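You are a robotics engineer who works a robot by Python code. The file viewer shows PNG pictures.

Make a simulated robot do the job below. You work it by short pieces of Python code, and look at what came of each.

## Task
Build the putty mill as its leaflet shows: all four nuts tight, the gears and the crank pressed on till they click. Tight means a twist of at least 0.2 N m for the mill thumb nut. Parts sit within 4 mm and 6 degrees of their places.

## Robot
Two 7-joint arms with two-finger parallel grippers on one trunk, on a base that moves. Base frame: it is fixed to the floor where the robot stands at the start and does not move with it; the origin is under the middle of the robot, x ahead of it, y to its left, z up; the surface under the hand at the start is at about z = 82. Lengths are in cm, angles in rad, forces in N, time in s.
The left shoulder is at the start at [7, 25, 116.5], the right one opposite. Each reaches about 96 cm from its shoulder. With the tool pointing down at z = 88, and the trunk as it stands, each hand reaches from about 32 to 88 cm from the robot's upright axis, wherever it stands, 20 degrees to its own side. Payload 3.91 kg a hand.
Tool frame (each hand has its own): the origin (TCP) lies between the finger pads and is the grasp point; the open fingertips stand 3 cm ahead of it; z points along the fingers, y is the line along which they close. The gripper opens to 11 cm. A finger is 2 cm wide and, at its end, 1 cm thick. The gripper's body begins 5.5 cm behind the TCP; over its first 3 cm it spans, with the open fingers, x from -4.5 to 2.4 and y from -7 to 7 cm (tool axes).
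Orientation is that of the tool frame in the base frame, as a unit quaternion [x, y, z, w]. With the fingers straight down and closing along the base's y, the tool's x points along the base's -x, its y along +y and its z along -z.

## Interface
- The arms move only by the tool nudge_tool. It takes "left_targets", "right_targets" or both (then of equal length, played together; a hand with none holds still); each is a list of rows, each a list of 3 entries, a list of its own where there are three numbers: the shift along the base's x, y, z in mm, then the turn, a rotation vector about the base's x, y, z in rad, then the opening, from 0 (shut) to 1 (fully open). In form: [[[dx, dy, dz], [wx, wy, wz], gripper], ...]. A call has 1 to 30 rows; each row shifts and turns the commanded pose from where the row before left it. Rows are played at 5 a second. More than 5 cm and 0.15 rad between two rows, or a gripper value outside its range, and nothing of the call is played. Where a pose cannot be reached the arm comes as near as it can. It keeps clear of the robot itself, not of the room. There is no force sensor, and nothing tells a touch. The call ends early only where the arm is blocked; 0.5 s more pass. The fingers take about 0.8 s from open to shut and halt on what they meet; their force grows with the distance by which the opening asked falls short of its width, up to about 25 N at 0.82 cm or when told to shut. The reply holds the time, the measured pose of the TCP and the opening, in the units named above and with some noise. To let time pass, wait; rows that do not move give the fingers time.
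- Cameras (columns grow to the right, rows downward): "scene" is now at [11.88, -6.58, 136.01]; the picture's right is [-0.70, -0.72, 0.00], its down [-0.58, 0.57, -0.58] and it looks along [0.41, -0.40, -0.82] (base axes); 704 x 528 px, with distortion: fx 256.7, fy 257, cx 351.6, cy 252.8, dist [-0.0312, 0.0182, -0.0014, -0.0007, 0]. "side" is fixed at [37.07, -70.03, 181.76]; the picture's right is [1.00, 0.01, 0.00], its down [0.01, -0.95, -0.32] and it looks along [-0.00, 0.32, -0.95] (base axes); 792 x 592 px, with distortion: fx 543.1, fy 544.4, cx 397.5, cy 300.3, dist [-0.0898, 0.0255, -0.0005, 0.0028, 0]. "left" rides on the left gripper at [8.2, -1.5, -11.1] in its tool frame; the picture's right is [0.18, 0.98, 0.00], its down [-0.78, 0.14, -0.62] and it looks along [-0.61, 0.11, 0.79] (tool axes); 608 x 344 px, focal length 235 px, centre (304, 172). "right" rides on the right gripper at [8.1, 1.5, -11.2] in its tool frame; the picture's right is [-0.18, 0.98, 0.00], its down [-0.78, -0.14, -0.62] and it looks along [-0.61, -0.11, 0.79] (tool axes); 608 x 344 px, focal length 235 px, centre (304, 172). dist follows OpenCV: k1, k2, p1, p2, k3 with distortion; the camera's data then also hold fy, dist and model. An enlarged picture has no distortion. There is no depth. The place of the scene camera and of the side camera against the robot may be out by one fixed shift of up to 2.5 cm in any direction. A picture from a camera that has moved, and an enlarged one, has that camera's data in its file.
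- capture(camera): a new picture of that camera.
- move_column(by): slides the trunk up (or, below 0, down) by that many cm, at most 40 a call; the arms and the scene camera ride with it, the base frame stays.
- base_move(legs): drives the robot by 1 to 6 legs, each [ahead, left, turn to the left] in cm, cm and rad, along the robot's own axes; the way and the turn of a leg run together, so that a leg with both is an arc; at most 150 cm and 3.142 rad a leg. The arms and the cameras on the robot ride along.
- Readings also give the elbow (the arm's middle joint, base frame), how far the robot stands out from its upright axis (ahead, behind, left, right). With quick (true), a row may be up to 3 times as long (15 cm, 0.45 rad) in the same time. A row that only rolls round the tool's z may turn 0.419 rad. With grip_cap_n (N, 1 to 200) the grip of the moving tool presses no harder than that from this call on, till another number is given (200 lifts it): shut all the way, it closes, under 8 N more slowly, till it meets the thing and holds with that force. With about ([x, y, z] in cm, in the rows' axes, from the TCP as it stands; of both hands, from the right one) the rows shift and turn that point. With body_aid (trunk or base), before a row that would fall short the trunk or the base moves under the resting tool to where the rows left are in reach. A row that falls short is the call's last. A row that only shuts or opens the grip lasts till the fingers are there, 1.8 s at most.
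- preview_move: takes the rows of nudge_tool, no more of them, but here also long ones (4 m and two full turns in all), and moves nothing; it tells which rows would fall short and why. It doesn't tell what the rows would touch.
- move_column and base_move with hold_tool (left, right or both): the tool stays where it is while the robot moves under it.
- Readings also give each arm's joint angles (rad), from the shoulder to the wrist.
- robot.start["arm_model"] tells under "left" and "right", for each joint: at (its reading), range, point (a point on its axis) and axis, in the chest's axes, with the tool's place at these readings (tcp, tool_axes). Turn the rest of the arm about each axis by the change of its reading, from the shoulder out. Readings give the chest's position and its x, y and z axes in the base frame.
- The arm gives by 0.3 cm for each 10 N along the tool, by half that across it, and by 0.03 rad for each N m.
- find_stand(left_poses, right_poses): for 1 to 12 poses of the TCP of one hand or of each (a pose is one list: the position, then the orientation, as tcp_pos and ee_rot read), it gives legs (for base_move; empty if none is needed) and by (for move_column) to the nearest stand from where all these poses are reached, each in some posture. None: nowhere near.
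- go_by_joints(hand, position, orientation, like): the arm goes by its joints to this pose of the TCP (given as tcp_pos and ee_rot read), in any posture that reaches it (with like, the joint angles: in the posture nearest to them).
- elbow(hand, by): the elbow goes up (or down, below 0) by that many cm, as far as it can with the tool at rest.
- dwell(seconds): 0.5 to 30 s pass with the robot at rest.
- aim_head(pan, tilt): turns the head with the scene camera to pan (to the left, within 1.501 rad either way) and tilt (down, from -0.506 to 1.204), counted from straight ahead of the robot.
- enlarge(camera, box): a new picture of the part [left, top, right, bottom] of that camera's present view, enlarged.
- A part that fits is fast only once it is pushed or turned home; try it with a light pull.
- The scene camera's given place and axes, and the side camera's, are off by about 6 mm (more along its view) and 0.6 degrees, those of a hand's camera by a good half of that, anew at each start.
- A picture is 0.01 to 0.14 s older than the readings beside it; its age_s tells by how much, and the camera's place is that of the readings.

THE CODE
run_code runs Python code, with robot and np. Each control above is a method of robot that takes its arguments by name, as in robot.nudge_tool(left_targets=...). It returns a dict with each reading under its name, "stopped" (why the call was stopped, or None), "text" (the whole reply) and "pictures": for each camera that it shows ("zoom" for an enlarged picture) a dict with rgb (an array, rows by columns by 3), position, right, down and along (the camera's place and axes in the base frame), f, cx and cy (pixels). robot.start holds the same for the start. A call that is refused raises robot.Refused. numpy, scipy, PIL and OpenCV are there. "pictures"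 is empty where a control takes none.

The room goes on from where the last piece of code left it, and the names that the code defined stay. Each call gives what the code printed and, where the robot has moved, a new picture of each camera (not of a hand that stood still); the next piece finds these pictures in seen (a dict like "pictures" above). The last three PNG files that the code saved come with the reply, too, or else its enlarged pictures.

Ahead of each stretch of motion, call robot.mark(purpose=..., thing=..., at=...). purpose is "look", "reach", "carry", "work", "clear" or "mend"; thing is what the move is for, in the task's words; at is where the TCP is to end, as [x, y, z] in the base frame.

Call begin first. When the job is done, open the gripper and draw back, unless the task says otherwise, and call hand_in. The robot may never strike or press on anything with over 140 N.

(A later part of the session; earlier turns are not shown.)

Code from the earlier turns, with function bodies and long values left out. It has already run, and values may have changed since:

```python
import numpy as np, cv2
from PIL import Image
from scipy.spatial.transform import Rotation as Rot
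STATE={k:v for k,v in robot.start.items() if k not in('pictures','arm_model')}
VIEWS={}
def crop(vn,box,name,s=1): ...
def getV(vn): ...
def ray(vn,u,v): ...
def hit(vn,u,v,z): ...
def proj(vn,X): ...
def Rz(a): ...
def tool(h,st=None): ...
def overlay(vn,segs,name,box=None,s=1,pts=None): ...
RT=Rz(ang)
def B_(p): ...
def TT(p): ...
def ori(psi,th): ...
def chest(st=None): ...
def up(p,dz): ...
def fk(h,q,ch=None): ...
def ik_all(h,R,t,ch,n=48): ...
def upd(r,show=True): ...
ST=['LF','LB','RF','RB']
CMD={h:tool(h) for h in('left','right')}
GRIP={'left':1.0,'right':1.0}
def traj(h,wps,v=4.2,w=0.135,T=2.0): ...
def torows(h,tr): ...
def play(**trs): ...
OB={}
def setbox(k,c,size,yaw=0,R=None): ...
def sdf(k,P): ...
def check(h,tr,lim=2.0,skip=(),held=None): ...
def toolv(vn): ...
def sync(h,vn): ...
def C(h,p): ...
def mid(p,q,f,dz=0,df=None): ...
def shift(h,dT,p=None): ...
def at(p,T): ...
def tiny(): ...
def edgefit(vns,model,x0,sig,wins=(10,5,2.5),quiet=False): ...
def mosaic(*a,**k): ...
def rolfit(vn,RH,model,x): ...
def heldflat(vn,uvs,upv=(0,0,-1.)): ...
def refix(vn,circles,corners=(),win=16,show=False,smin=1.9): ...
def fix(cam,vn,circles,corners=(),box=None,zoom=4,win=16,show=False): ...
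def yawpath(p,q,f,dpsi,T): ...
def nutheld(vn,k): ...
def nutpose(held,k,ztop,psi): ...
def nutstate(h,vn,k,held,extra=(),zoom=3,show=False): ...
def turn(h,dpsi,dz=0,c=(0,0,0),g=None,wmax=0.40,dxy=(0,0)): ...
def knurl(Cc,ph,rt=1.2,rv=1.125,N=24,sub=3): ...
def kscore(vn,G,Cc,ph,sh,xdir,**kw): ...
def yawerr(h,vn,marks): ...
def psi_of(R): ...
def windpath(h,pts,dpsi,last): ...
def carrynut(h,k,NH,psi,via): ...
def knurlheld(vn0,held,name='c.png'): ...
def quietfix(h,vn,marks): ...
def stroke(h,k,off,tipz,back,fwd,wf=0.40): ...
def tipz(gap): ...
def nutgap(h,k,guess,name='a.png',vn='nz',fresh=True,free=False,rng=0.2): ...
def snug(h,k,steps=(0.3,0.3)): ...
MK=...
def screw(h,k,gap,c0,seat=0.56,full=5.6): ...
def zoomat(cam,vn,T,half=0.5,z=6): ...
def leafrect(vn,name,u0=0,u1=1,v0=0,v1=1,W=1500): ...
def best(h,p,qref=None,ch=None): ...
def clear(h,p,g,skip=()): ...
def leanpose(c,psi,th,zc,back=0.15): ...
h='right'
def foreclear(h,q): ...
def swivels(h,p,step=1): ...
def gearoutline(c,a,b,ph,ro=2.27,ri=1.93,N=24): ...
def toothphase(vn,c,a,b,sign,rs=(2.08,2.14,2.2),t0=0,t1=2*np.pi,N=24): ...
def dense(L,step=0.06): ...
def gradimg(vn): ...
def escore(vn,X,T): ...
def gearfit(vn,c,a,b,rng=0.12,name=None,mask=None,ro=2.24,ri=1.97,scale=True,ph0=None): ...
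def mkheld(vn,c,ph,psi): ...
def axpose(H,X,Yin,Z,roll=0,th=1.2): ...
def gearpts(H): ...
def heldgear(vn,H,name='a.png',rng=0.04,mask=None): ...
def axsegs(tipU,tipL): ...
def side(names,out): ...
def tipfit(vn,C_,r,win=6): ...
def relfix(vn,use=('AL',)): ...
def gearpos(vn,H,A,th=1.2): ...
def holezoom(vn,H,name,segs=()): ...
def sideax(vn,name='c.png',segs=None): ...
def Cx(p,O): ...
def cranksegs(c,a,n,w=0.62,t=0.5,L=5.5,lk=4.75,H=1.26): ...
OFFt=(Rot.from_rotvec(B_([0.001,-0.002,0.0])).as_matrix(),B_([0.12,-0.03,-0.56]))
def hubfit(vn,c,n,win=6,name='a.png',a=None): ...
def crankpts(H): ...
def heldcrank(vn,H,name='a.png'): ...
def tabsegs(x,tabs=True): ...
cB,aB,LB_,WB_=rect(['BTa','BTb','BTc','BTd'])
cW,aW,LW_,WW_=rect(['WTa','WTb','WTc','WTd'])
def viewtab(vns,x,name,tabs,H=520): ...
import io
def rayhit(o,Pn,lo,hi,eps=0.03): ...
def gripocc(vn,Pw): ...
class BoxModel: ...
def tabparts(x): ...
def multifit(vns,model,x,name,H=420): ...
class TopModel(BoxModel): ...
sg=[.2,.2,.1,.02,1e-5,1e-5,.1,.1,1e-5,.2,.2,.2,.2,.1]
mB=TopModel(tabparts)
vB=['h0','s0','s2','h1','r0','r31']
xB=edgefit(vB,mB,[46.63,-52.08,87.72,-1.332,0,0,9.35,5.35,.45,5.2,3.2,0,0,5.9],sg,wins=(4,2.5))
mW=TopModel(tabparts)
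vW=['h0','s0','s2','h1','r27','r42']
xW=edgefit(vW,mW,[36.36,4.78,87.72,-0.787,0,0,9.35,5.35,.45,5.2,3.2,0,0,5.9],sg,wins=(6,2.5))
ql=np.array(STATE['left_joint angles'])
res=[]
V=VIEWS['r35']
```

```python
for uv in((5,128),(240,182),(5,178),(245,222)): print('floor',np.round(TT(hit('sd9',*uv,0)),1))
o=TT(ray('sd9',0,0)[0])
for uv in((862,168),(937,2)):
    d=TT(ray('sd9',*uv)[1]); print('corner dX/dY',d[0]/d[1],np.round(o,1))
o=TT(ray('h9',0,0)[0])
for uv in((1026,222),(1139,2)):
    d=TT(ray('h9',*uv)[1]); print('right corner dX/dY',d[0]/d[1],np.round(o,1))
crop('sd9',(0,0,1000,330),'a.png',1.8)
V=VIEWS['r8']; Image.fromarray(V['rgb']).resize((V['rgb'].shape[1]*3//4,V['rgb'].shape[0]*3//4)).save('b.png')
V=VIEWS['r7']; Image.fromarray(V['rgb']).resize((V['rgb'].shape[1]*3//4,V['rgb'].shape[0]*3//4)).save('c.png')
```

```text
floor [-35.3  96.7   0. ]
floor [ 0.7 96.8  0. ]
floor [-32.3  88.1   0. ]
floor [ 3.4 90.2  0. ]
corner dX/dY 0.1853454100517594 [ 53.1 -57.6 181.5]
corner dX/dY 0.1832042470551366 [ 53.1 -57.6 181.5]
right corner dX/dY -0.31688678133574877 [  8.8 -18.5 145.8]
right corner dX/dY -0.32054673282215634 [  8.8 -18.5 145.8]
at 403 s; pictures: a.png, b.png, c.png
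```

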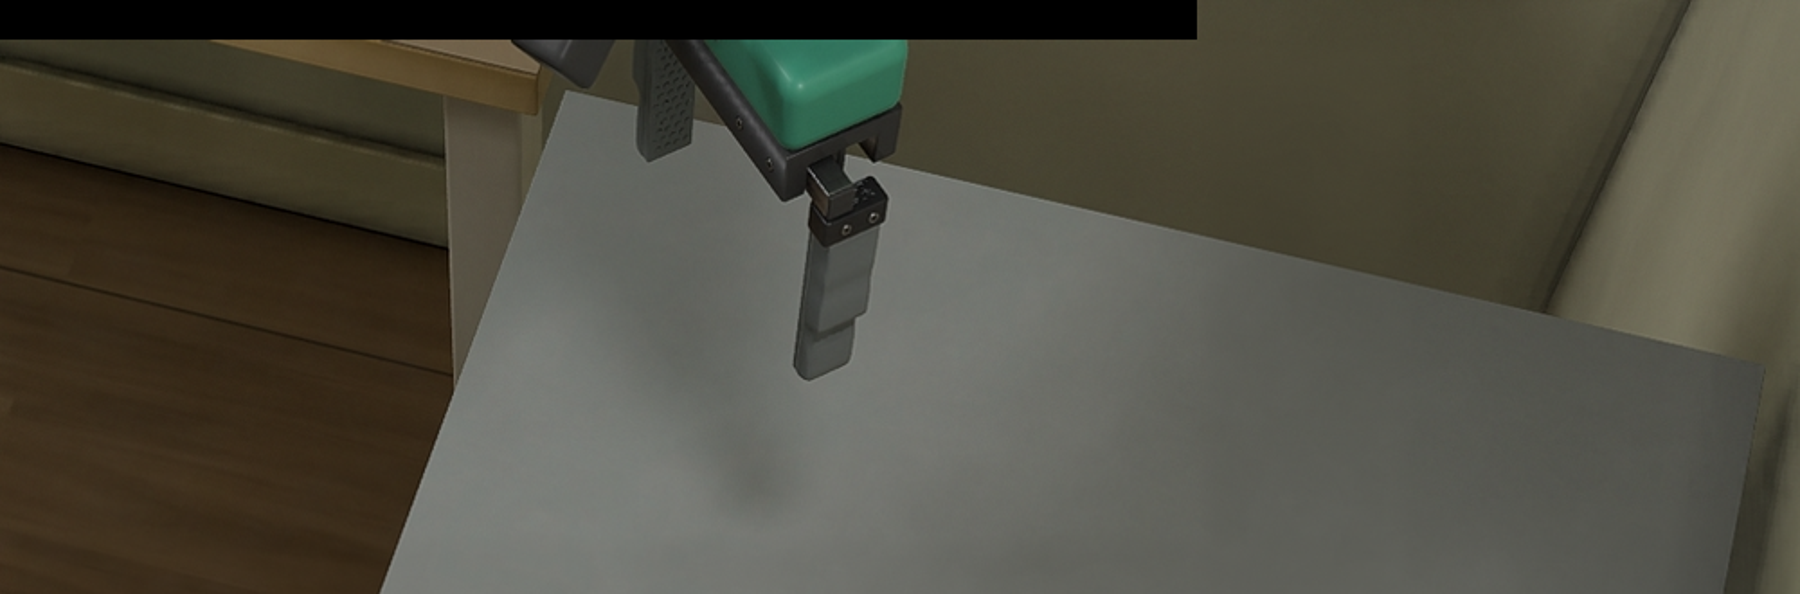

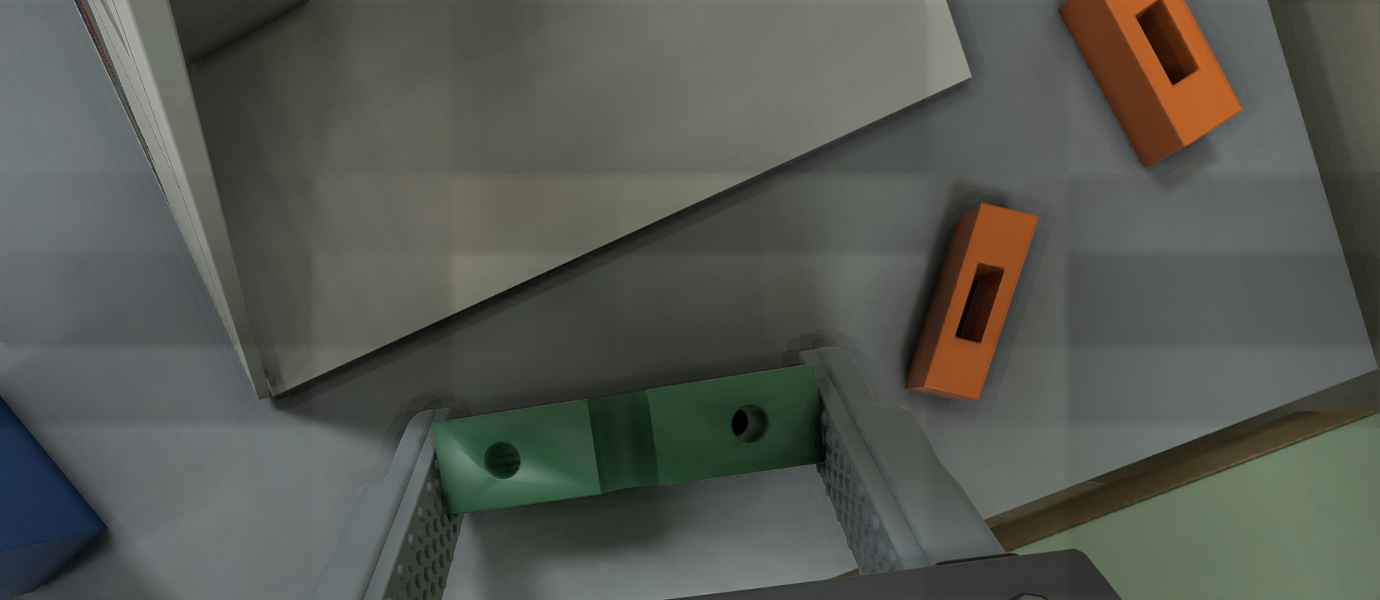

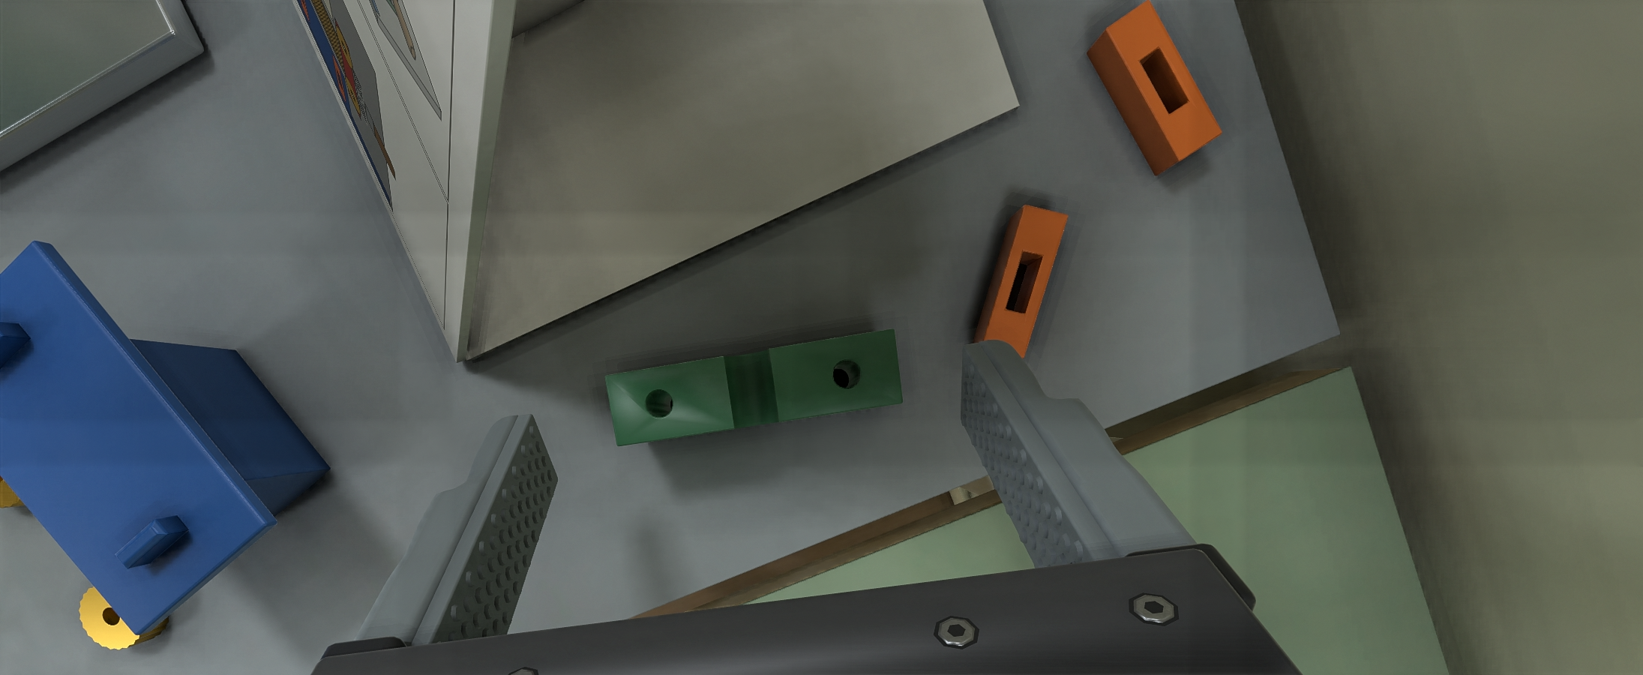

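```python
Yw=np.mean([TT(hit('sd9',*uv,0))[1] for uv in((2,81),(247,137))]); print('skirting Y',Yw,'wall X',53.1+0.184*(Yw+57.6),53.1+0.184*(Yw+1.5+57.6))
setbox('wall',[87.8,-30,110],[10,300,100]); setbox('leafprop',[66,-32.2,88.4],[16,25,14]); OB.pop('leafprop')
setbox('leafprop',[70.0,-32.2,91],[8,26,18])
o1=np.array([72.05,-58.09]); o2=np.array([77.27,-54.61]); qref=np.array([.8,.6,-1.2,1.3,1,-1,-2.])
def trygrasp(c,ps,th,g,skip):
    p=leanpose(c,ps,th,82.25,back=0.6*np.sign(th) if th else 1.0) if th>=0 else (ori(ps,th),B_([*c,82.25])-ori(ps,th)@[1,0,3]-0.6*B_([np.cos(np.deg2rad(ps)),np.sin(np.deg2rad(ps)),0]))
    A=ik_all('right',*p,chest(),n=36)
    if A is None: return 'far'
    A=A[(A[:,-1]>0.05)&(A[:,5]<0)&(A[:,9]>100)]
    if not len(A): return 'lim'
    fc=[foreclear('right',s[:7])[1] for s in A]; i=int(np.argmax(np.minimum(np.array(fc),3)+np.minimum(A[:,-1],0.3)*10)); cl=clear('right',p,g,skip)
    return np.round(A[i,:7],2).tolist(),np.round(TT(A[i,7:10])).tolist(),'fore',fc[i],cl
for nm,c,pss in(('O1',o1,(-127,53)),('O2',o2,(-80,100,-100,-115))):
    for ps in pss:
        for th in(-25,-12,0,12,25): print(nm,'across',ps,th,trygrasp(c,ps,th,0.25,['table',nm]))
for ps in(10,190):
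    for th in(-25,-12,0,12): print('O2 length',ps,th,trygrasp(o2,ps,th,0.48,['table','O2']))
```

```text
skirting Y 104.81446471061047 wall X 82.98426150675233 83.26026150675233
O1 across -127 -25 ([1.33, 0.04, 1.94, 0.45, -2.23, -1.33, 1.94], [45.0, -39.0, 116.0], 'fore', -5.2, {('body', 'wall'): -1.2})
O1 across -127 -12 ([1.32, 0.64, -1.75, 0.71, 1.54, -1.35, 2.41], [40.0, -58.0, 117.0], 'fore', -3.6, {('body', 'wall'): 0.35, ('body', 'leaf'): 0.12})
O1 across -127 0 ([1.33, 0.75, -1.78, 0.84, 1.69, -1.18, 2.38], [38.0, -62.0, 118.0], 'fore', -0.5, {('body', 'wall'): 1.9, ('body', 'leaf'): 0.2})
O1 across -127 12 ([1.45, 0.82, -2.05, 0.92, 2.05, -0.93, 2.25], [37.0, -64.0, 121.0], 'fore', 2.6, {})
O1 across -127 25 ([0.84, 0.15, 0.8, 0.97, -0.04, -1.67, 1.61], [37.0, -44.0, 100.0], 'fore', 3.4, {})
O1 across 53 -25 ([0.84, 0.15, 0.8, 0.97, -0.04, -1.67, -1.53], [37.0, -44.0, 100.0], 'fore', 3.4, {})
O1 across 53 -12 ([1.45, 0.82, -2.05, 0.92, 2.05, -0.93, -0.89], [37.0, -64.0, 121.0], 'fore', 2.6, {})
O1 across 53 0 ([1.33, 0.75, -1.78, 0.84, 1.69, -1.18, -0.76], [38.0, -62.0, 118.0], 'fore', -0.5, {('body', 'leaf'): 0.2})
O1 across 53 12 ([1.32, 0.64, -1.75, 0.71, 1.54, -1.35, -0.73], [40.0, -58.0, 117.0], 'fore', -3.6, {('body', 'leaf'): 0.12})
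O1 across 53 25 ([1.33, 0.04, 1.94, 0.45, -2.23, -1.33, -1.2], [45.0, -39.0, 116.0], 'fore', -5.2, {('body', 'wall'): -0.75})
O2 across -80 -25 ([0.99, 0.41, -0.71, 0.71, 0.36, -1.51, 1.6], [39.0, -51.0, 107.0], 'fore', -5.2, {('body', 'wall'): -0.63, ('body', 'leaf'): 0.51, ('body', 'leafprop'): -1.22, ('fing', 'leafbase'): 1.22, ('fing', 'O1'): 1.46})
O2 across -80 -12 ([1.33, -0.04, 1.78, 0.61, -1.79, -1.12, 0.96], [45.0, -35.0, 116.0], 'fore', -5.2, {('body', 'wall'): -1.06, ('body', 'leaf'): 1.03, ('body', 'leafprop'): 1.04, ('fing', 'leafbase'): 1.3, ('fing', 'O1'): 1.43})
O2 across -80 0 ([1.36, 0.5, -1.95, 0.45, 1.94, -1.19, 1.4], [43.0, -53.0, 117.0], 'fore', -4.6, {('body', 'wall'): -1.39, ('body', 'leafprop'): 1.48, ('fing', 'leafbase'): 0.9, ('fing', 'O1'): 1.53})
O2 across -80 12 far
O2 across -80 25 far
O2 across 100 -25 far
O2 across 100 -12 far
O2 across 100 0 ([1.36, 0.5, -1.95, 0.45, 1.94, -1.19, -1.74], [43.0, -53.0, 117.0], 'fore', -4.6, {('body', 'wall'): -1.39, ('fing', 'leafbase'): 0.9, ('fing', 'O1'): 1.53})
O2 across 100 12 ([1.33, -0.04, 1.78, 0.61, -1.79, -1.12, -2.18], [45.0, -35.0, 116.0], 'fore', -5.2, {('body', 'wall'): -1.06, ('body', 'leaf'): 1.03, ('body', 'leafprop'): 1.57, ('fing', 'leafbase'): 1.3, ('fing', 'O1'): 1.43})
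O2 across 100 25 ([0.99, 0.41, -0.71, 0.71, 0.36, -1.51, -1.55], [39.0, -51.0, 107.0], 'fore', -5.2, {('body', 'wall'): -0.63, ('body', 'leaf'): 0.51, ('body', 'leafprop'): -1.21, ('fing', 'leafbase'): 1.22, ('fing', 'O1'): 1.46})
O2 across -100 -25 ([1.1, 0.19, -0.08, 0.34, -0.28, -1.49, 1.72], [43.0, -43.0, 110.0], 'fore', -5.2, {('body', 'wall'): -2.32, ('body', 'leafprop'): 0.06, ('fing', 'wall'): 1.95, ('fing', 'leafbase'): 0.61, ('fing', 'O1'): 1.69})
O2 across -100 -12 ([1.24, 0.03, 1.43, 0.45, -1.51, -1.3, 1.4], [44.0, -38.0, 113.0], 'fore', -5.2, {('body', 'wall'): -1.82, ('fing', 'leafbase'): 0.61, ('fing', 'O1'): 1.56})
O2 across -100 0 ([1.36, 0.5, -1.95, 0.45, 1.94, -1.19, 1.75], [43.0, -53.0, 117.0], 'fore', -4.6, {('body', 'wall'): -1.39, ('fing', 'leafbase'): 0.47, ('fing', 'O1'): 1.87})
O2 across -100 12 ([1.31, 0.53, -1.8, 0.38, 2.05, -1.21, 1.59], [42.0, -54.0, 116.0], 'fore', -1.2, {('body', 'wall'): -1.06, ('fing', 'leafbase'): 0.63})
O2 across -100 25 far
O2 across -115 -25 far
O2 across -115 -12 ([1.34, 0.32, -2.28, 0.2, 2.1, -1.29, 1.98], [44.0, -46.0, 116.0], 'fore', -5.5, {('body', 'wall'): -2.77, ('fing', 'wall'): 1.88, ('fing', 'leafbase'): 0.66})
O2 across -115 0 ([1.36, 0.5, -1.95, 0.45, 1.94, -1.19, 2.01], [43.0, -53.0, 117.0], 'fore', -4.6, {('body', 'wall'): -1.68, ('fing', 'leafbase'): 0.66})
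O2 across -115 12 ([1.32, 0.6, -1.79, 0.54, 1.99, -1.12, 1.93], [41.0, -57.0, 117.0], 'fore', -0.8, {('body', 'wall'): -0.68, ('fing', 'leafbase'): 0.71})
O2 across -115 25 ([1.36, 0.65, -2.03, 0.56, 2.48, -1.01, 1.7], [40.0, -59.0, 118.0], 'fore', 3.1, {('body', 'wall'): 0.2, ('fing', 'leafbase'): 0.78, ('fing', 'O1'): 1.98})
O2 length 10 -25 ([1.52, 0.77, -2.22, 1.05, 1.84, -0.54, 0.16], [38.0, -63.0, 123.0], 'fore', -2.6, {('body', 'leaf'): -0.16, ('fing', 'leafbase'): 1.31})
O2 length 10 -12 ([1.32, 0.7, -1.75, 0.81, 1.67, -0.98, 0.02], [39.0, -60.0, 118.0], 'fore', -3.0, {('body', 'leaf'): 0.05, ('fing', 'leafbase'): 1.4})
O2 length 10 0 ([1.36, 0.5, -1.95, 0.45, 1.94, -1.19, -0.17], [43.0, -53.0, 117.0], 'fore', -4.6, {('body', 'wall'): 0.55, ('body', 'leaf'): 1.67, ('fing', 'leafbase'): 1.01})
O2 length 10 12 far
O2 length 190 -25 far
O2 length 190 -12 far
O2 length 190 0 ([1.41, 0.13, 2.24, 0.45, -2.11, -1.16, 2.54], [45.0, -42.0, 118.0], 'fore', -5.5, {('body', 'wall'): -4.99, ('fing', 'leafbase'): 1.01})
O2 length 190 12 ([1.26, -0.07, 1.6, 0.81, -1.2, -1.19, 2.24], [44.0, -34.0, 113.0], 'fore', -5.2, {('body', 'wall'): -2.66, ('body', 'leaf'): 0.05, ('fing', 'leafbase'): 1.4})
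at 403 s; pictures: none, as the robot has not moved
```

```python
print(STATE['stands out'],STATE['robot x, y, heading'],STATE['trunk travel left (down, up)'])
print('easel foot',np.round(TT(hit('sd10',97,670,0))),'base rim',[np.round(TT(hit('sd10',*uv,25))).tolist() for uv in((282,465),(400,555),(420,315))])
dB=B_([0,-15,0]); Rc,tc=chest(); ch2=(Rc,tc+dB)
def fore2(h,q,ch):
    _,_,P,_=fk(h,q,ch); X=np.linspace(P[3],P[5],30)@RT; d={k:sdf(k,X).min()-5.5 for k in OB}; k=min(d,key=d.get); return k,round(float(d[k]),1)
def opts(h,p,ch,zs=(108,114,120)):
    A=ik_all(h,*p,ch,n=72)
    if A is None: return 'far'
    A=A[(A[:,-1]>0.0)&(A[:,5]*(1 if h=='left' else -1)>0)&(A[:,2]<0)]
    if not len(A): return 'lim'
    return [(np.round(s[:7],1).tolist(),round(float(s[9])),round(float(s[-1]),2),fore2(h,s[:7],ch)) for z in zs for s in [A[np.abs(A[:,9]-z).argmin()]]]
def lowpose(c,ps,th,zc,back=0.5):
    R=ori(ps,th); return R,B_([*c,zc])-R@[1,0,3]-back*B_([np.cos(np.deg2rad(ps)),np.sin(np.deg2rad(ps)),0])
for nm,c,ps,th in(('O1',o1,53,-15),('O1',o1,53,-22),('O2',o2,65,-28),('O2',o2,60,-28),('O2',o2,55,-28),('O2',o2,60,-34),('O2',o2,65,-36)):
    p=lowpose(c,ps,th,82.15); print(nm,ps,th,opts('right',p,ch2,(110,118)),clear('right',p,0.36,['table',nm]))
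for y,th in((-31.9,-20),(-25.5,-34)): print('place',y,opts('right',lowpose([37.05,y],0,th,92),ch2,(106,114)))
print('blue',opts('right',(ori(0,0),B_([33.4,-28.7,93.6])),ch2,(106,114)))
print('white',opts('left',(ori(45,0),B_([36.4,4.8,93])),ch2,(108,116)),opts('left',(ori(0,0),B_([48.7,-28.7,91.3])),ch2,(108,116)))
```

```text
[50.0, 29.0, 69.3, 71.0] [-6.81, -13.25, -0.178] [-69.5, 24.5]
easel foot [-61. -81.   0.] base rim [[-28.0, -29.0, 25.0], [4.0, -40.0, 25.0], [-12.0, 14.0, 25.0]]
O1 53 -15 [([1.0, 0.7, -1.2, 1.1, 1.3, -1.2, -0.5], 111, 0.84, ('leaf', 3.4)), ([1.3, 0.7, -1.8, 1.1, 1.7, -0.9, -0.5], 118, 0.78, ('leaf', 3.4))] {}
O1 53 -22 [([1.0, 0.8, -1.2, 1.2, 1.4, -1.0, -0.6], 111, 0.96, ('leaf', 5.4)), ([1.3, 0.8, -1.8, 1.2, 1.8, -0.8, -0.6], 119, 0.76, ('leaf', 5.4))] {}
O2 65 -28 [([1.1, 0.6, -1.2, 0.9, 1.6, -1.1, -1.0], 110, 0.82, ('wall', 4.2)), ([1.4, 0.6, -1.9, 0.9, 2.2, -0.8, -1.1], 118, 0.64, ('wall', 4.2))] {('body', 'wall'): 0.36, ('fing', 'leafbase'): 0.35, ('fing', 'O1'): 1.8}
O2 60 -28 [([1.0, 0.6, -1.2, 0.9, 1.6, -1.0, -0.9], 110, 0.88, ('wall', 4.9)), ([1.4, 0.6, -1.9, 0.9, 2.2, -0.8, -1.0], 118, 0.67, ('wall', 4.9))] {('body', 'wall'): 0.73, ('fing', 'leafbase'): 0.24}
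O2 55 -28 [([1.1, 0.7, -1.2, 1.0, 1.6, -1.0, -0.7], 111, 0.93, ('leaf', 4.6)), ([1.4, 0.7, -1.9, 1.0, 2.1, -0.7, -0.8], 118, 0.67, ('leaf', 4.6))] {('body', 'wall'): 1.14, ('fing', 'leafbase'): 0.16}
O2 60 -34 [([1.1, 0.7, -1.3, 0.9, 1.7, -0.9, -0.9], 111, 0.9, ('wall', 6.0)), ([1.4, 0.7, -1.9, 0.9, 2.3, -0.7, -1.1], 118, 0.55, ('wall', 5.9))] {('body', 'wall'): 1.2, ('fing', 'leafbase'): 0.28, ('fing', 'O1'): 1.78}
O2 65 -36 [([1.0, 0.6, -1.2, 0.9, 1.8, -1.0, -1.1], 110, 0.84, ('wall', 5.3)), ([1.3, 0.7, -1.9, 0.9, 2.4, -0.8, -1.3], 118, 0.42, ('wall', 5.3))] {('body', 'wall'): 0.89, ('fing', 'leafbase'): 0.41, ('fing', 'O1'): 1.45}
place -31.9 [([1.0, 0.5, -1.5, 2.3, 0.7, -1.9, 1.8], 107, 0.15, ('nRF', 13.1)), ([1.3, 0.5, -1.7, 2.3, 0.9, -1.7, 1.9], 115, 0.2, ('RF', 14.3))]
place -25.5 [([1.1, 0.3, -1.7, 2.2, 0.5, -2.0, 1.9], 107, 0.05, ('nRF', 10.8)), ([1.3, 0.2, -1.8, 2.2, 0.7, -1.8, 2.1], 115, 0.18, ('RF', 13.2))]
blue [([1.0, 0.4, -1.5, 2.2, 1.1, -1.8, 1.8], 107, 0.25, ('RF', 11.3)), ([1.3, 0.4, -1.7, 2.2, 1.2, -1.5, 1.9], 115, 0.33, ('RF', 12.9))]
white [([0.6, 1.1, -0.8, 2.2, -2.0, 1.7, -1.5], 109, 0.3, ('WT', 18.4)), ([1.0, 1.2, -1.4, 2.2, -1.9, 1.4, -1.4], 117, 0.3, ('WT', 18.9))] [([1.1, 0.2, -1.4, 1.6, -2.0, 1.7, -1.9], 107, 0.34, ('LB', 9.1)), ([1.3, 0.2, -1.7, 1.6, -1.8, 1.4, -1.8], 116, 0.58, ('LB', 10.5))]
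at 403 s; pictures: none, as the robot has not moved
```

```python
psB=np.rad2deg(xB[3])+90; dB3=np.array([np.cos(np.deg2rad(psB)),np.sin(np.deg2rad(psB)),0]); pgB=(ori(psB,0),B_(np.r_[xB[:2],87.75+2.0]-0.6*dB3))
pa=Cx((pgB[0],B_(np.r_[TT(pgB[1])[:2]+[0,15],101.0])),OFFt)
pr=shift(h,[0,0.5,0]); tr0=[(*shift(h,[0,0.25,0]),0.0),(*pr,0.0),(*pr,0.34)]
sv=(CMD[h],GRIP[h]); CMD[h]=pr; GRIP[h]=0.34; p0=pr
W=[(shift(h,[0,-1.5,2.8]),0.34,2.2),(at(mid(p0,pa,0.12),[43.0,-42.5,98.5]),0.5),(at(mid(p0,pa,0.6),[44.8,-40,101]),0.9),(pa,1.0)]
tr=tr0+traj(h,W); CMD[h],GRIP[h]=sv
check(h,tr[2:],lim=3.0); r=robot.preview_move(right_targets=torows(h,tr)); print(r['text'])
```

```text
right 16 rows; near: {('body', 'BT'): (2.34, 0), ('fing', 'RF'): (2.55, 0), ('fing', 'RB'): (2.56, 0), ('fing', 'axS'): (2.26, 0), ('fing', 'Y2'): (1.84, 0), ('fing', 'axG'): (1.15, 0), ('fing', 'R2'): (1.84, 0), ('fing', 'nRF'): (2.35, 1), ('fing', 'gearK'): (0.29, 0), ('fing', 'gearW'): (1.09, 0), ('fing', 'crank'): (0.63, 0), ('fing', 'carm'): (0.95, 0), ('fing', 'knob'): (1.78, 0), ('fing', 'nRB'): (2.7, 2)} | joint margin 0.30 (4, 10) end q [ 1.13  1.04 -1.24  2.14  1.36 -1.64  0.91]
every row is in reach
at 403 s; pictures: scene, side
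```

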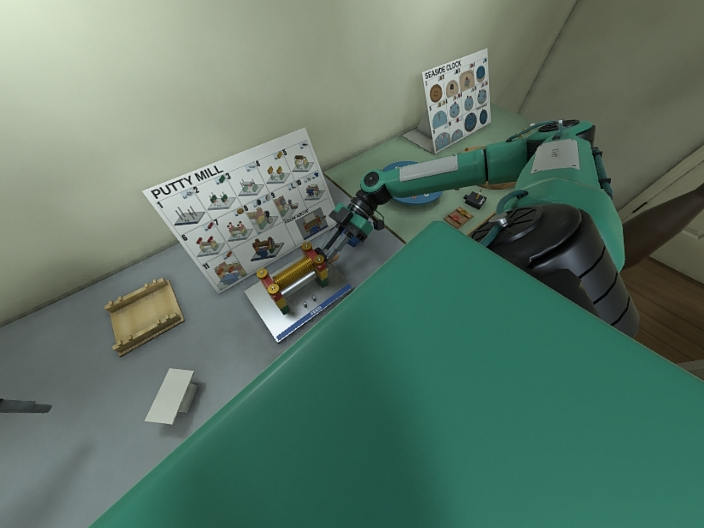

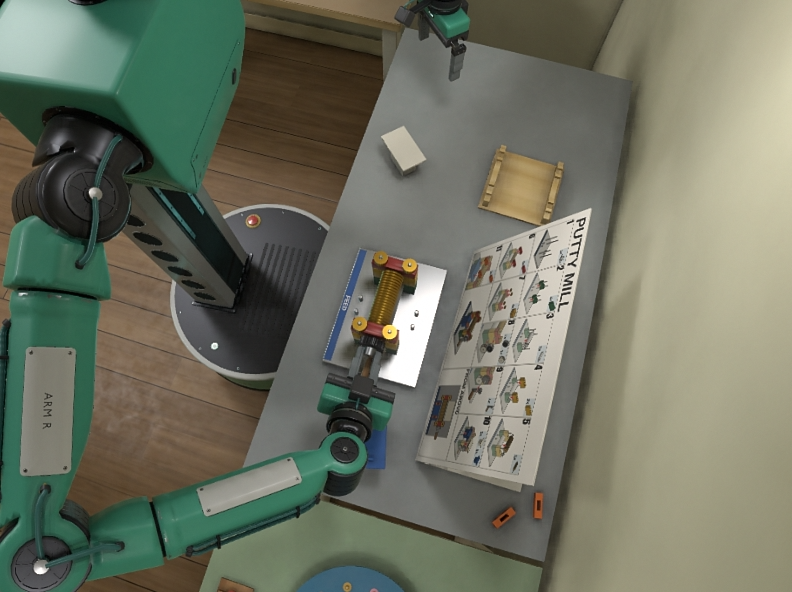

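```python
robot.mark(purpose='clear',thing='crank',at=[float(x) for x in pa[1]])
play(right=tr)
def basemove(dT):
    x0,y0,a0=STATE['robot x, y, heading']; d=Rz(-a0)@B_(dT); T0={k:tool(k) for k in('left','right')}
    r=robot.base_move(legs=[[float(d[0]),float(d[1]),0.0]]); upd(r); x1,y1,a1=STATE['robot x, y, heading']; Rr=Rz(a1-a0); print(STATE['robot x, y, heading'],'moved',np.round(TT([x1-x0,y1-y0,0]),2))
    for k in('left','right'):
        R,t=CMD[k]; CMD[k]=(Rr@R,Rr@(t-[x0,y0,0])+[x1,y1,0]); R,t=tool(k); print(k,np.round(TT(t),2),'read-cmd mm',np.round(TT(t-CMD[k][1])*10,1),'mrad',np.round(Rot.from_matrix(R@CMD[k][0].T).as_rotvec()*1000,1))
robot.mark(purpose='reach',thing='blue feed table and white table',at=[float(x) for x in pa[1]+dB])
basemove([0,-15,0])
```

```text
t 407.1 right tcpT [ 46.17 -37.19 101.18] err mm [-0.01  0.51  7.4 ] mrad [ 0.5 -3.8  2.6] w 10.75 q [ 1.15  1.04 -1.24  2.16  1.37 -1.65  0.92] chest z 125.8
t 408.9 stopped: None
[-10.36, -27.46, -0.174] moved [  0.24 -14.63   0.  ]
left [38.83  6.2  99.81] read-cmd mm [-2.7 -3.4 -1.9] mrad [ 3.3  3.  -3.7]
right [ 46.19 -52.15 101.04] read-cmd mm [-3.1 -4.8  6. ] mrad [-0.5 -3.8  0.6]
at 409 s; pictures: scene, right, left, side
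```

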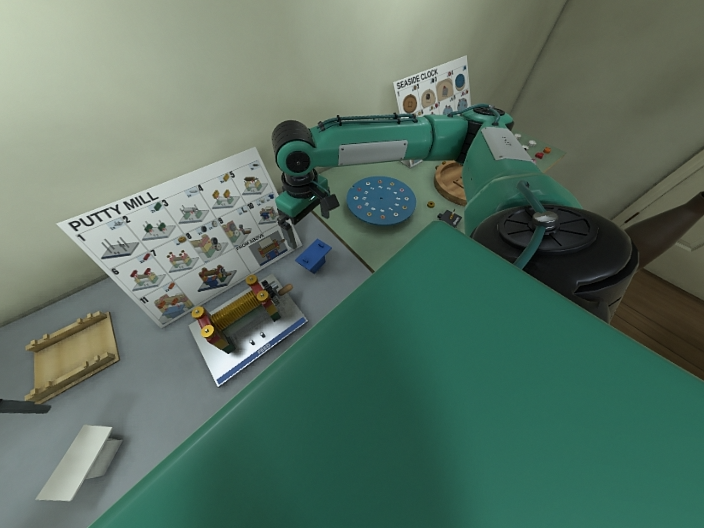

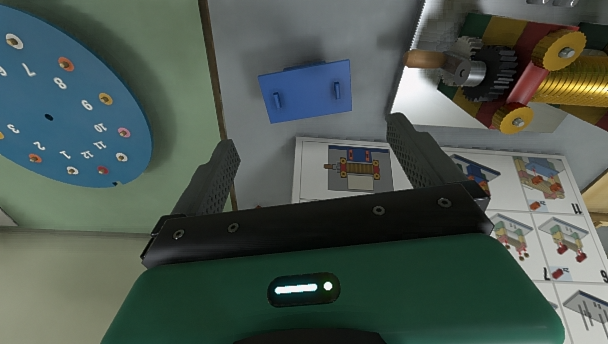

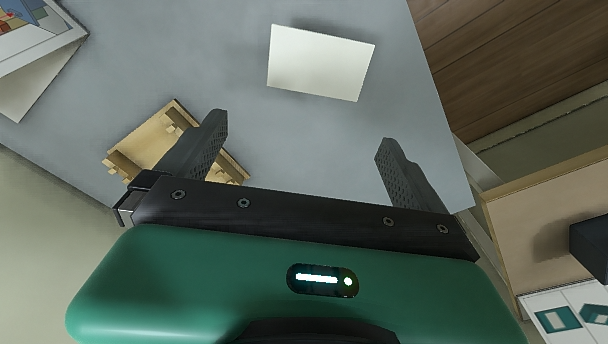

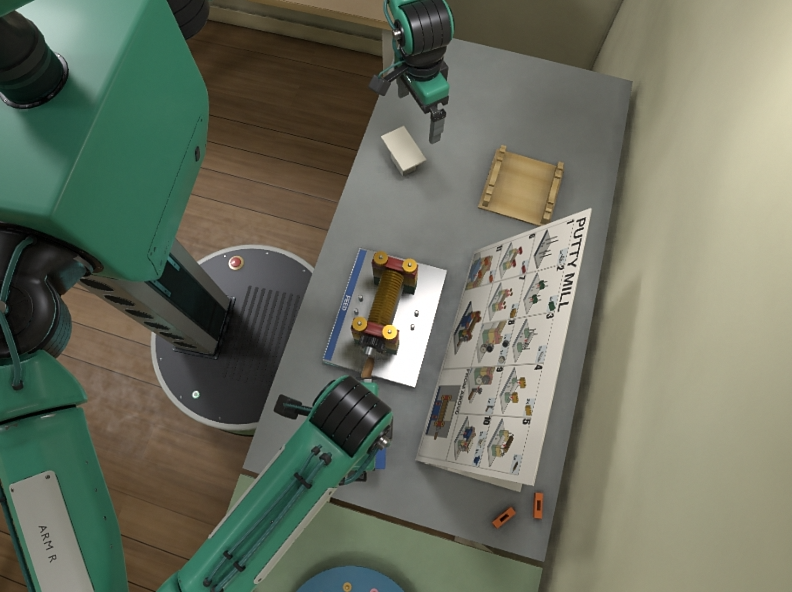

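```python
fix('right','r48',MK+ST,['Sb','Sd'],box=[0,0,608,240],zoom=4,win=24); sync('right','r48')
DIM=[9.37,5.36,0.45,5.17,3.15,0,0,5.93]
def tabfit(vns,x0,wins=(14,6,2.5),sz=0.1,st=1e-5,name='a.png',occ=()):
    m=TopModel(tabparts,occ=occ); x=edgefit(vns,m,list(x0[:6])+DIM,[.3,.3,sz,.02,st,st]+[1e-5]*8,wins=wins)
    print(vns,np.round(x[:3],3),'yaw %.2f'%np.rad2deg(x[3]),'tilt',np.round(x[4:6]*1000,1))
    if name: multifit(vns,m,x,name,H=500)
    return x
xB1=tabfit(['r48'],xB,name='a.png')
mosaic('left',[150,0,480,200],4,'l41'); xW1=tabfit(['l41'],xW,wins=(25,12,6,2.5),name='b.png'); sync('left','l41')
print(np.round(xB[:4],3),np.round(xW[:4],3))
```

```text
r48 pnp 9 pts, median err 0.15 [] [-1.1 -0.   0.2] [1.5 0.7 1.7]
    ['L00', 'L01', 'L04', 'L05', 'L16', 'L20', 'L21', 'RF', 'RB']
offset cmd-true mm [ 4.11  3.96 -5.76] mrad [1.  1.8 1.2]
edges 136 inl 1.00 med 0.25
['r48'] [ 46.667 -52.067  87.691] yaw -76.26 tilt [0. 0.]
edges 116 inl 0.84 med 0.43
['l41'] [36.387  4.733 87.84 ] yaw -44.67 tilt [ 0. -0.]
offset cmd-true mm [3.18 3.97 1.69] mrad [ 0.6 -1.   4.9]
[ 46.632 -52.067  87.76   -1.332] [36.355  4.785 87.738 -0.786]
at 409 s; pictures: a.png, t.png, b.png
```

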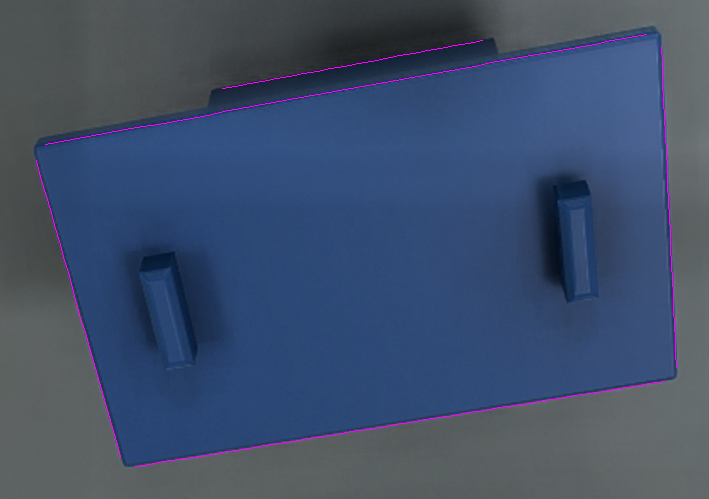

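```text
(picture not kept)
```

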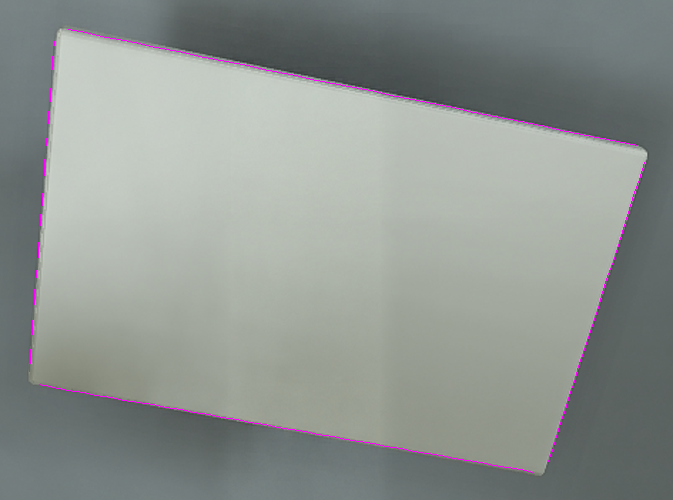

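```python
def tabgrip(x,off):
    ps=np.rad2deg(x[3])+90; d=np.array([np.cos(np.deg2rad(ps)),np.sin(np.deg2rad(ps)),0]); return ori(ps,0),B_(np.r_[x[:2],x[2]+2.0]+off*d)
xB1[2]=87.73; xW1[2]=87.78
pgB=tabgrip(xB1,-0.6); pgW=tabgrip(xW1,0.6)
trR=traj('right',[(C('right',up(pgB,2.2)),1.0,2.6)]); pl=C('left',up(pgW,2.2)); trL=traj('left',[(up(pl,3),1.0,2.6),(pl,1.0,2.2)])
check('right',trR,lim=2); check('left',trL,lim=2)
robot.mark(purpose='reach',thing='blue feed table and white table',at=[float(x) for x in pgB[1]])
play(left=trL,right=trR)
fix('right','r49',MK+ST,['Sb','Sd'],box=[0,0,608,240],zoom=4,win=16); sync('right','r49'); xB1=tabfit(['r49'],xB1,name='a.png')
mosaic('left',[120,0,500,230],4,'l42'); xW1=tabfit(['l42'],xW1,wins=(20,10,5,2.5),name='b.png'); sync('left','l42')
```

```text
right 6 rows; near: {('fing', 'BT'): (0.56, 5)} | joint margin 0.37 (6, 0) end q [ 1.    1.   -1.33  2.06  1.2  -1.5   0.88]
left 6 rows; near: {('fing', 'WT'): (1.59, 5)} | joint margin 0.31 (4, 2) end q [ 1.51  1.16 -1.95  2.18 -1.85  1.23 -1.36]
t 411.2 left tcpT [36.78  5.4  91.91] err mm [-3.42 -1.52 -2.39] mrad [-0.9  5.5 -4. ] w 10.87 q [ 1.49  1.16 -1.93  2.2  -1.86  1.24 -1.35] chest z 125.78
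t 411.2 right tcpT [ 46.26 -52.29  92.08] err mm [-2.35 -4.76  7.26] mrad [-1.9 -6.2  2.8] w 10.75 q [ 1.    1.02 -1.31  2.09  1.2  -1.51  0.89] chest z 125.78
r49 pnp 2 pts, median err 0.15 [] [-0.6  0.8 -0.2] [-1.1  1.3  2.8]
    ['L04', 'L08']
offset cmd-true mm [ 3.52  3.15 -6.55] mrad [ 2.6  6.2 -2.9]
edges 154 inl 0.97 med 0.20
['r49'] [ 46.732 -52.055  87.685] yaw -76.08 tilt [-0.  0.]
edges 144 inl 0.97 med 0.38
['l42'] [36.422  4.76  87.768] yaw -45.03 tilt [ 0. -0.]
offset cmd-true mm [2.91 2.27 1.82] mrad [ 1.  -5.3  4.6]
at 411 s; pictures: scene, right, left, side, a.png, t.png, b.png
```

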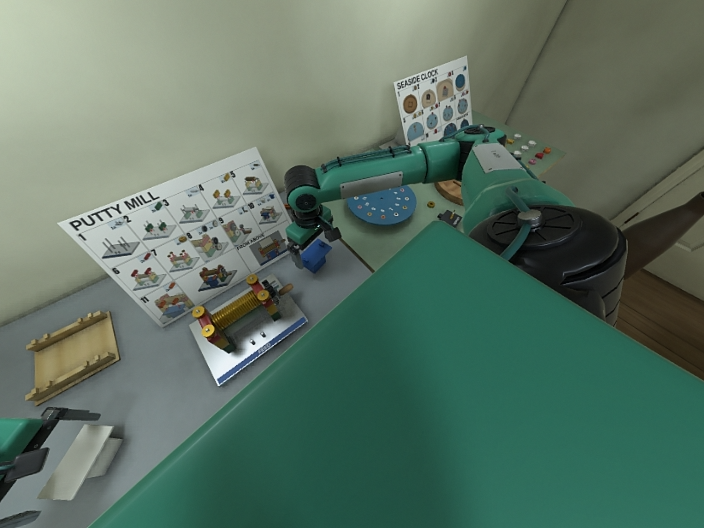

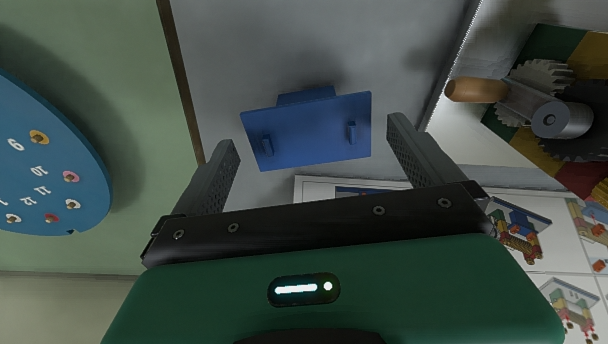

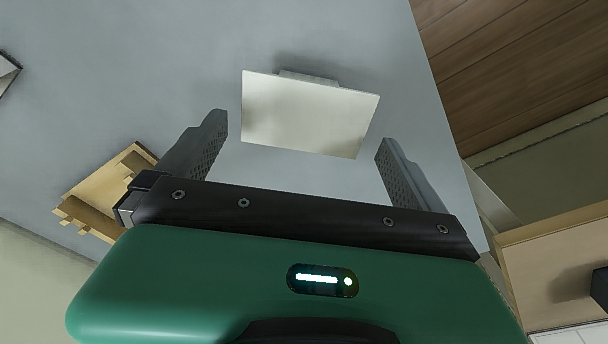

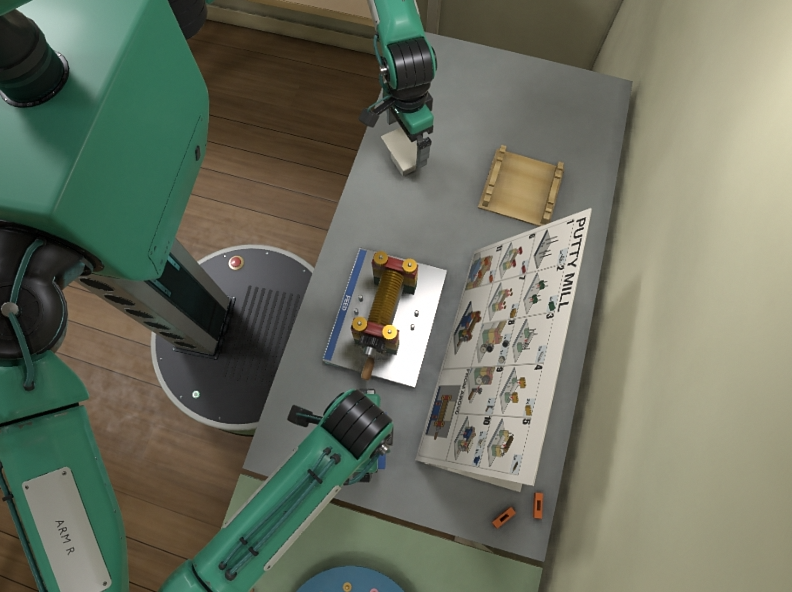

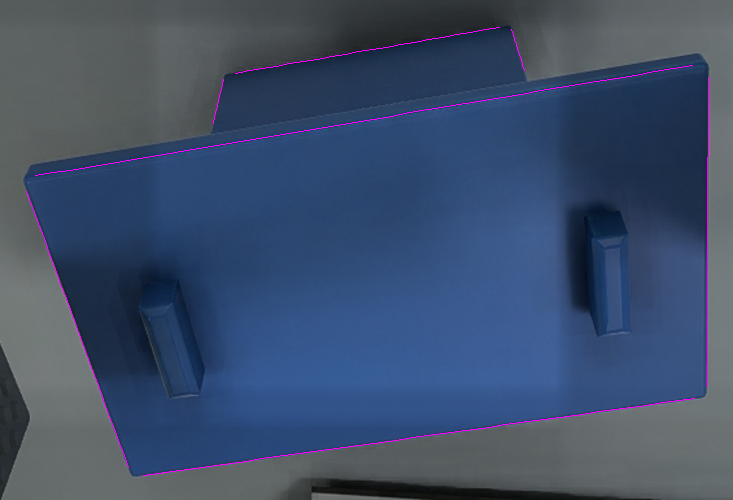

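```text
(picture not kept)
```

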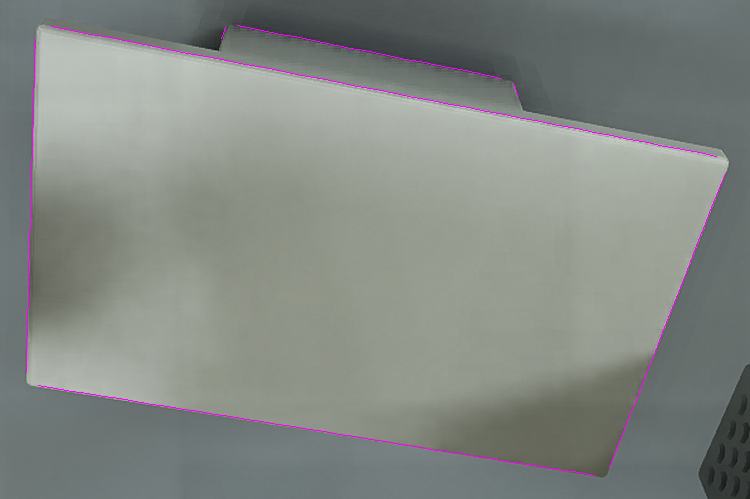

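```python
pgB=tabgrip(xB1,-0.6); pgW=tabgrip(xW1,0.6)
trR=traj('right',[(C('right',pgB),0.95,0.9)],T=1.5); trL=traj('left',[(C('left',pgW),0.95,0.9)],T=1.5)
n=max(len(trR),len(trL)); pad=lambda t:t+[t[-1]]*(n-len(t))+[(*t[-1][:2],0.0)]
play(left=pad(trL),right=pad(trR))
fix('right','r50',MK+ST,['Sb','Sd'],box=[0,0,608,240],zoom=4,win=16); sync('right','r50'); xB2=tabfit(['r50'],xB1,wins=(12,6,2.5),name='a.png',st=0.01)
mosaic('left',[120,0,500,230],4,'l43'); xW2=tabfit(['l43'],xW1,wins=(12,6,2.5),name='b.png',st=0.01); sync('left','l43')
def toheld(vn,x,parts=tabparts):
    R,t=toolv(vn); Rp,tp,_=parts(x); H=dict(c=R.T@(tp-t),F=R.T@Rp); print(vn,'held c',np.round(H['c'],3),'up in tool mrad',np.round(H['F'][:2,2]*1000,1),'long axis',np.round(H['F'][:,0],4)); return H
HB=toheld('r50',xB2); HWt=toheld('l43',xW2)
```

```text
t 413.4 left tcpT [36.99  5.26 89.7 ] err mm [-1.49 -1.48 -2.5 ] mrad [-1.8  2.6 -5.6] w 9.35 q [ 1.47  1.14 -1.98  2.17 -1.91  1.19 -1.34] chest z 125.47
t 413.4 right tcpT [ 46.25 -52.4   89.7 ] err mm [-2.55 -5.12  6.69] mrad [ 3.2 -4.7  1.7] w 9.33 q [ 0.97  1.01 -1.32  2.06  1.17 -1.47  0.87] chest z 125.47
r50 pnp 1 pts, median err 0.03 [] [-0.4  0.4  0. ] [0.5 0.4 1.4]
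    ['L04']
offset cmd-true mm [ 2.56  3.53 -6.66] mrad [ 0.   2.9 -4.1]
edges 119 inl 0.90 med 0.23
['r50'] [ 46.598 -52.21   87.909] yaw -75.94 tilt [ 11.6 -27.5]
edges 137 inl 0.98 med 0.24
['l43'] [36.591  4.721 87.736] yaw -44.99 tilt [ 1.7 -3.4]
offset cmd-true mm [1.3  2.54 2.87] mrad [ 2.6 -0.3  6.1]
r50 held c [-0.353 -0.065  1.787] up in tool mrad [32.1 -1.4] long axis [-0.001 -1.     0.001]
l43 held c [ 0.607 -0.006  1.926] up in tool mrad [ 1.2 -3.5] long axis [-0.002 -1.     0.004]
at 413 s; pictures: scene, right, left, side, a.png, t.png, b.png
```

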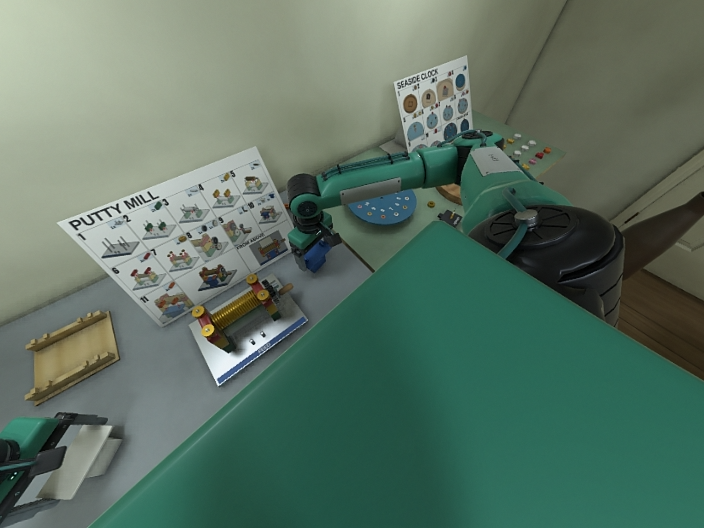

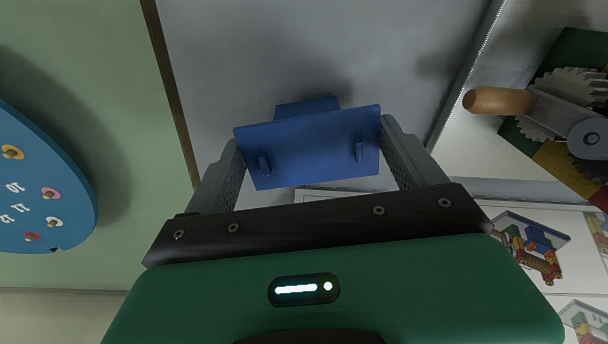

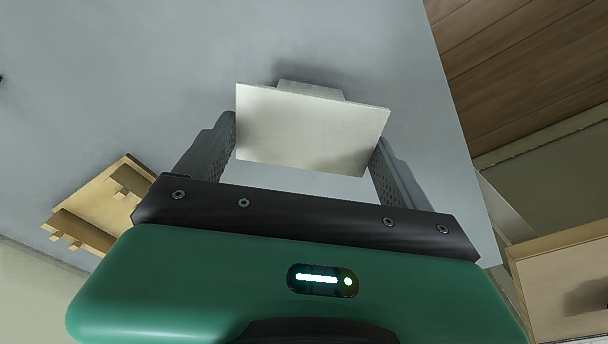

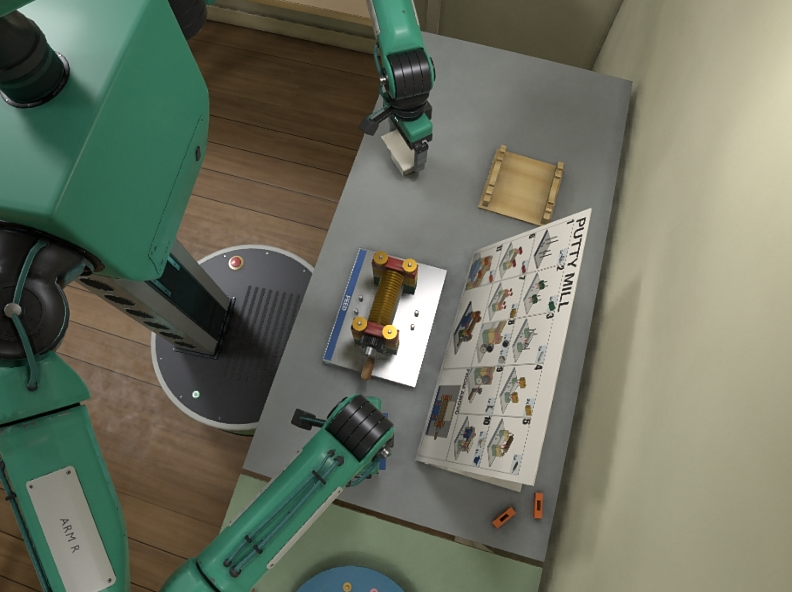

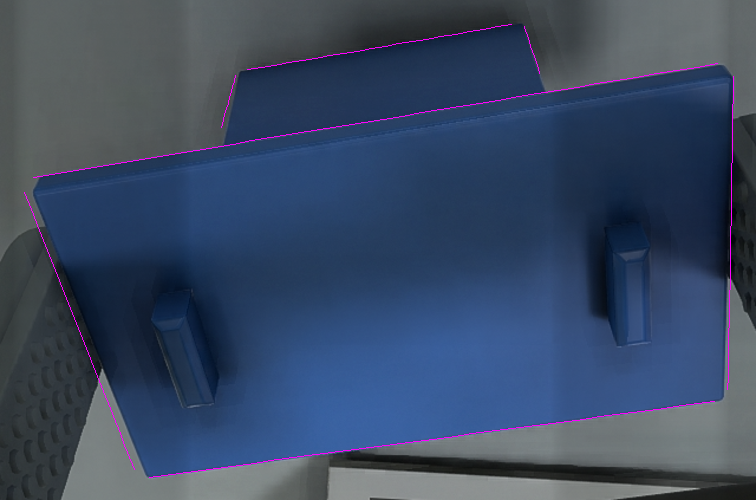

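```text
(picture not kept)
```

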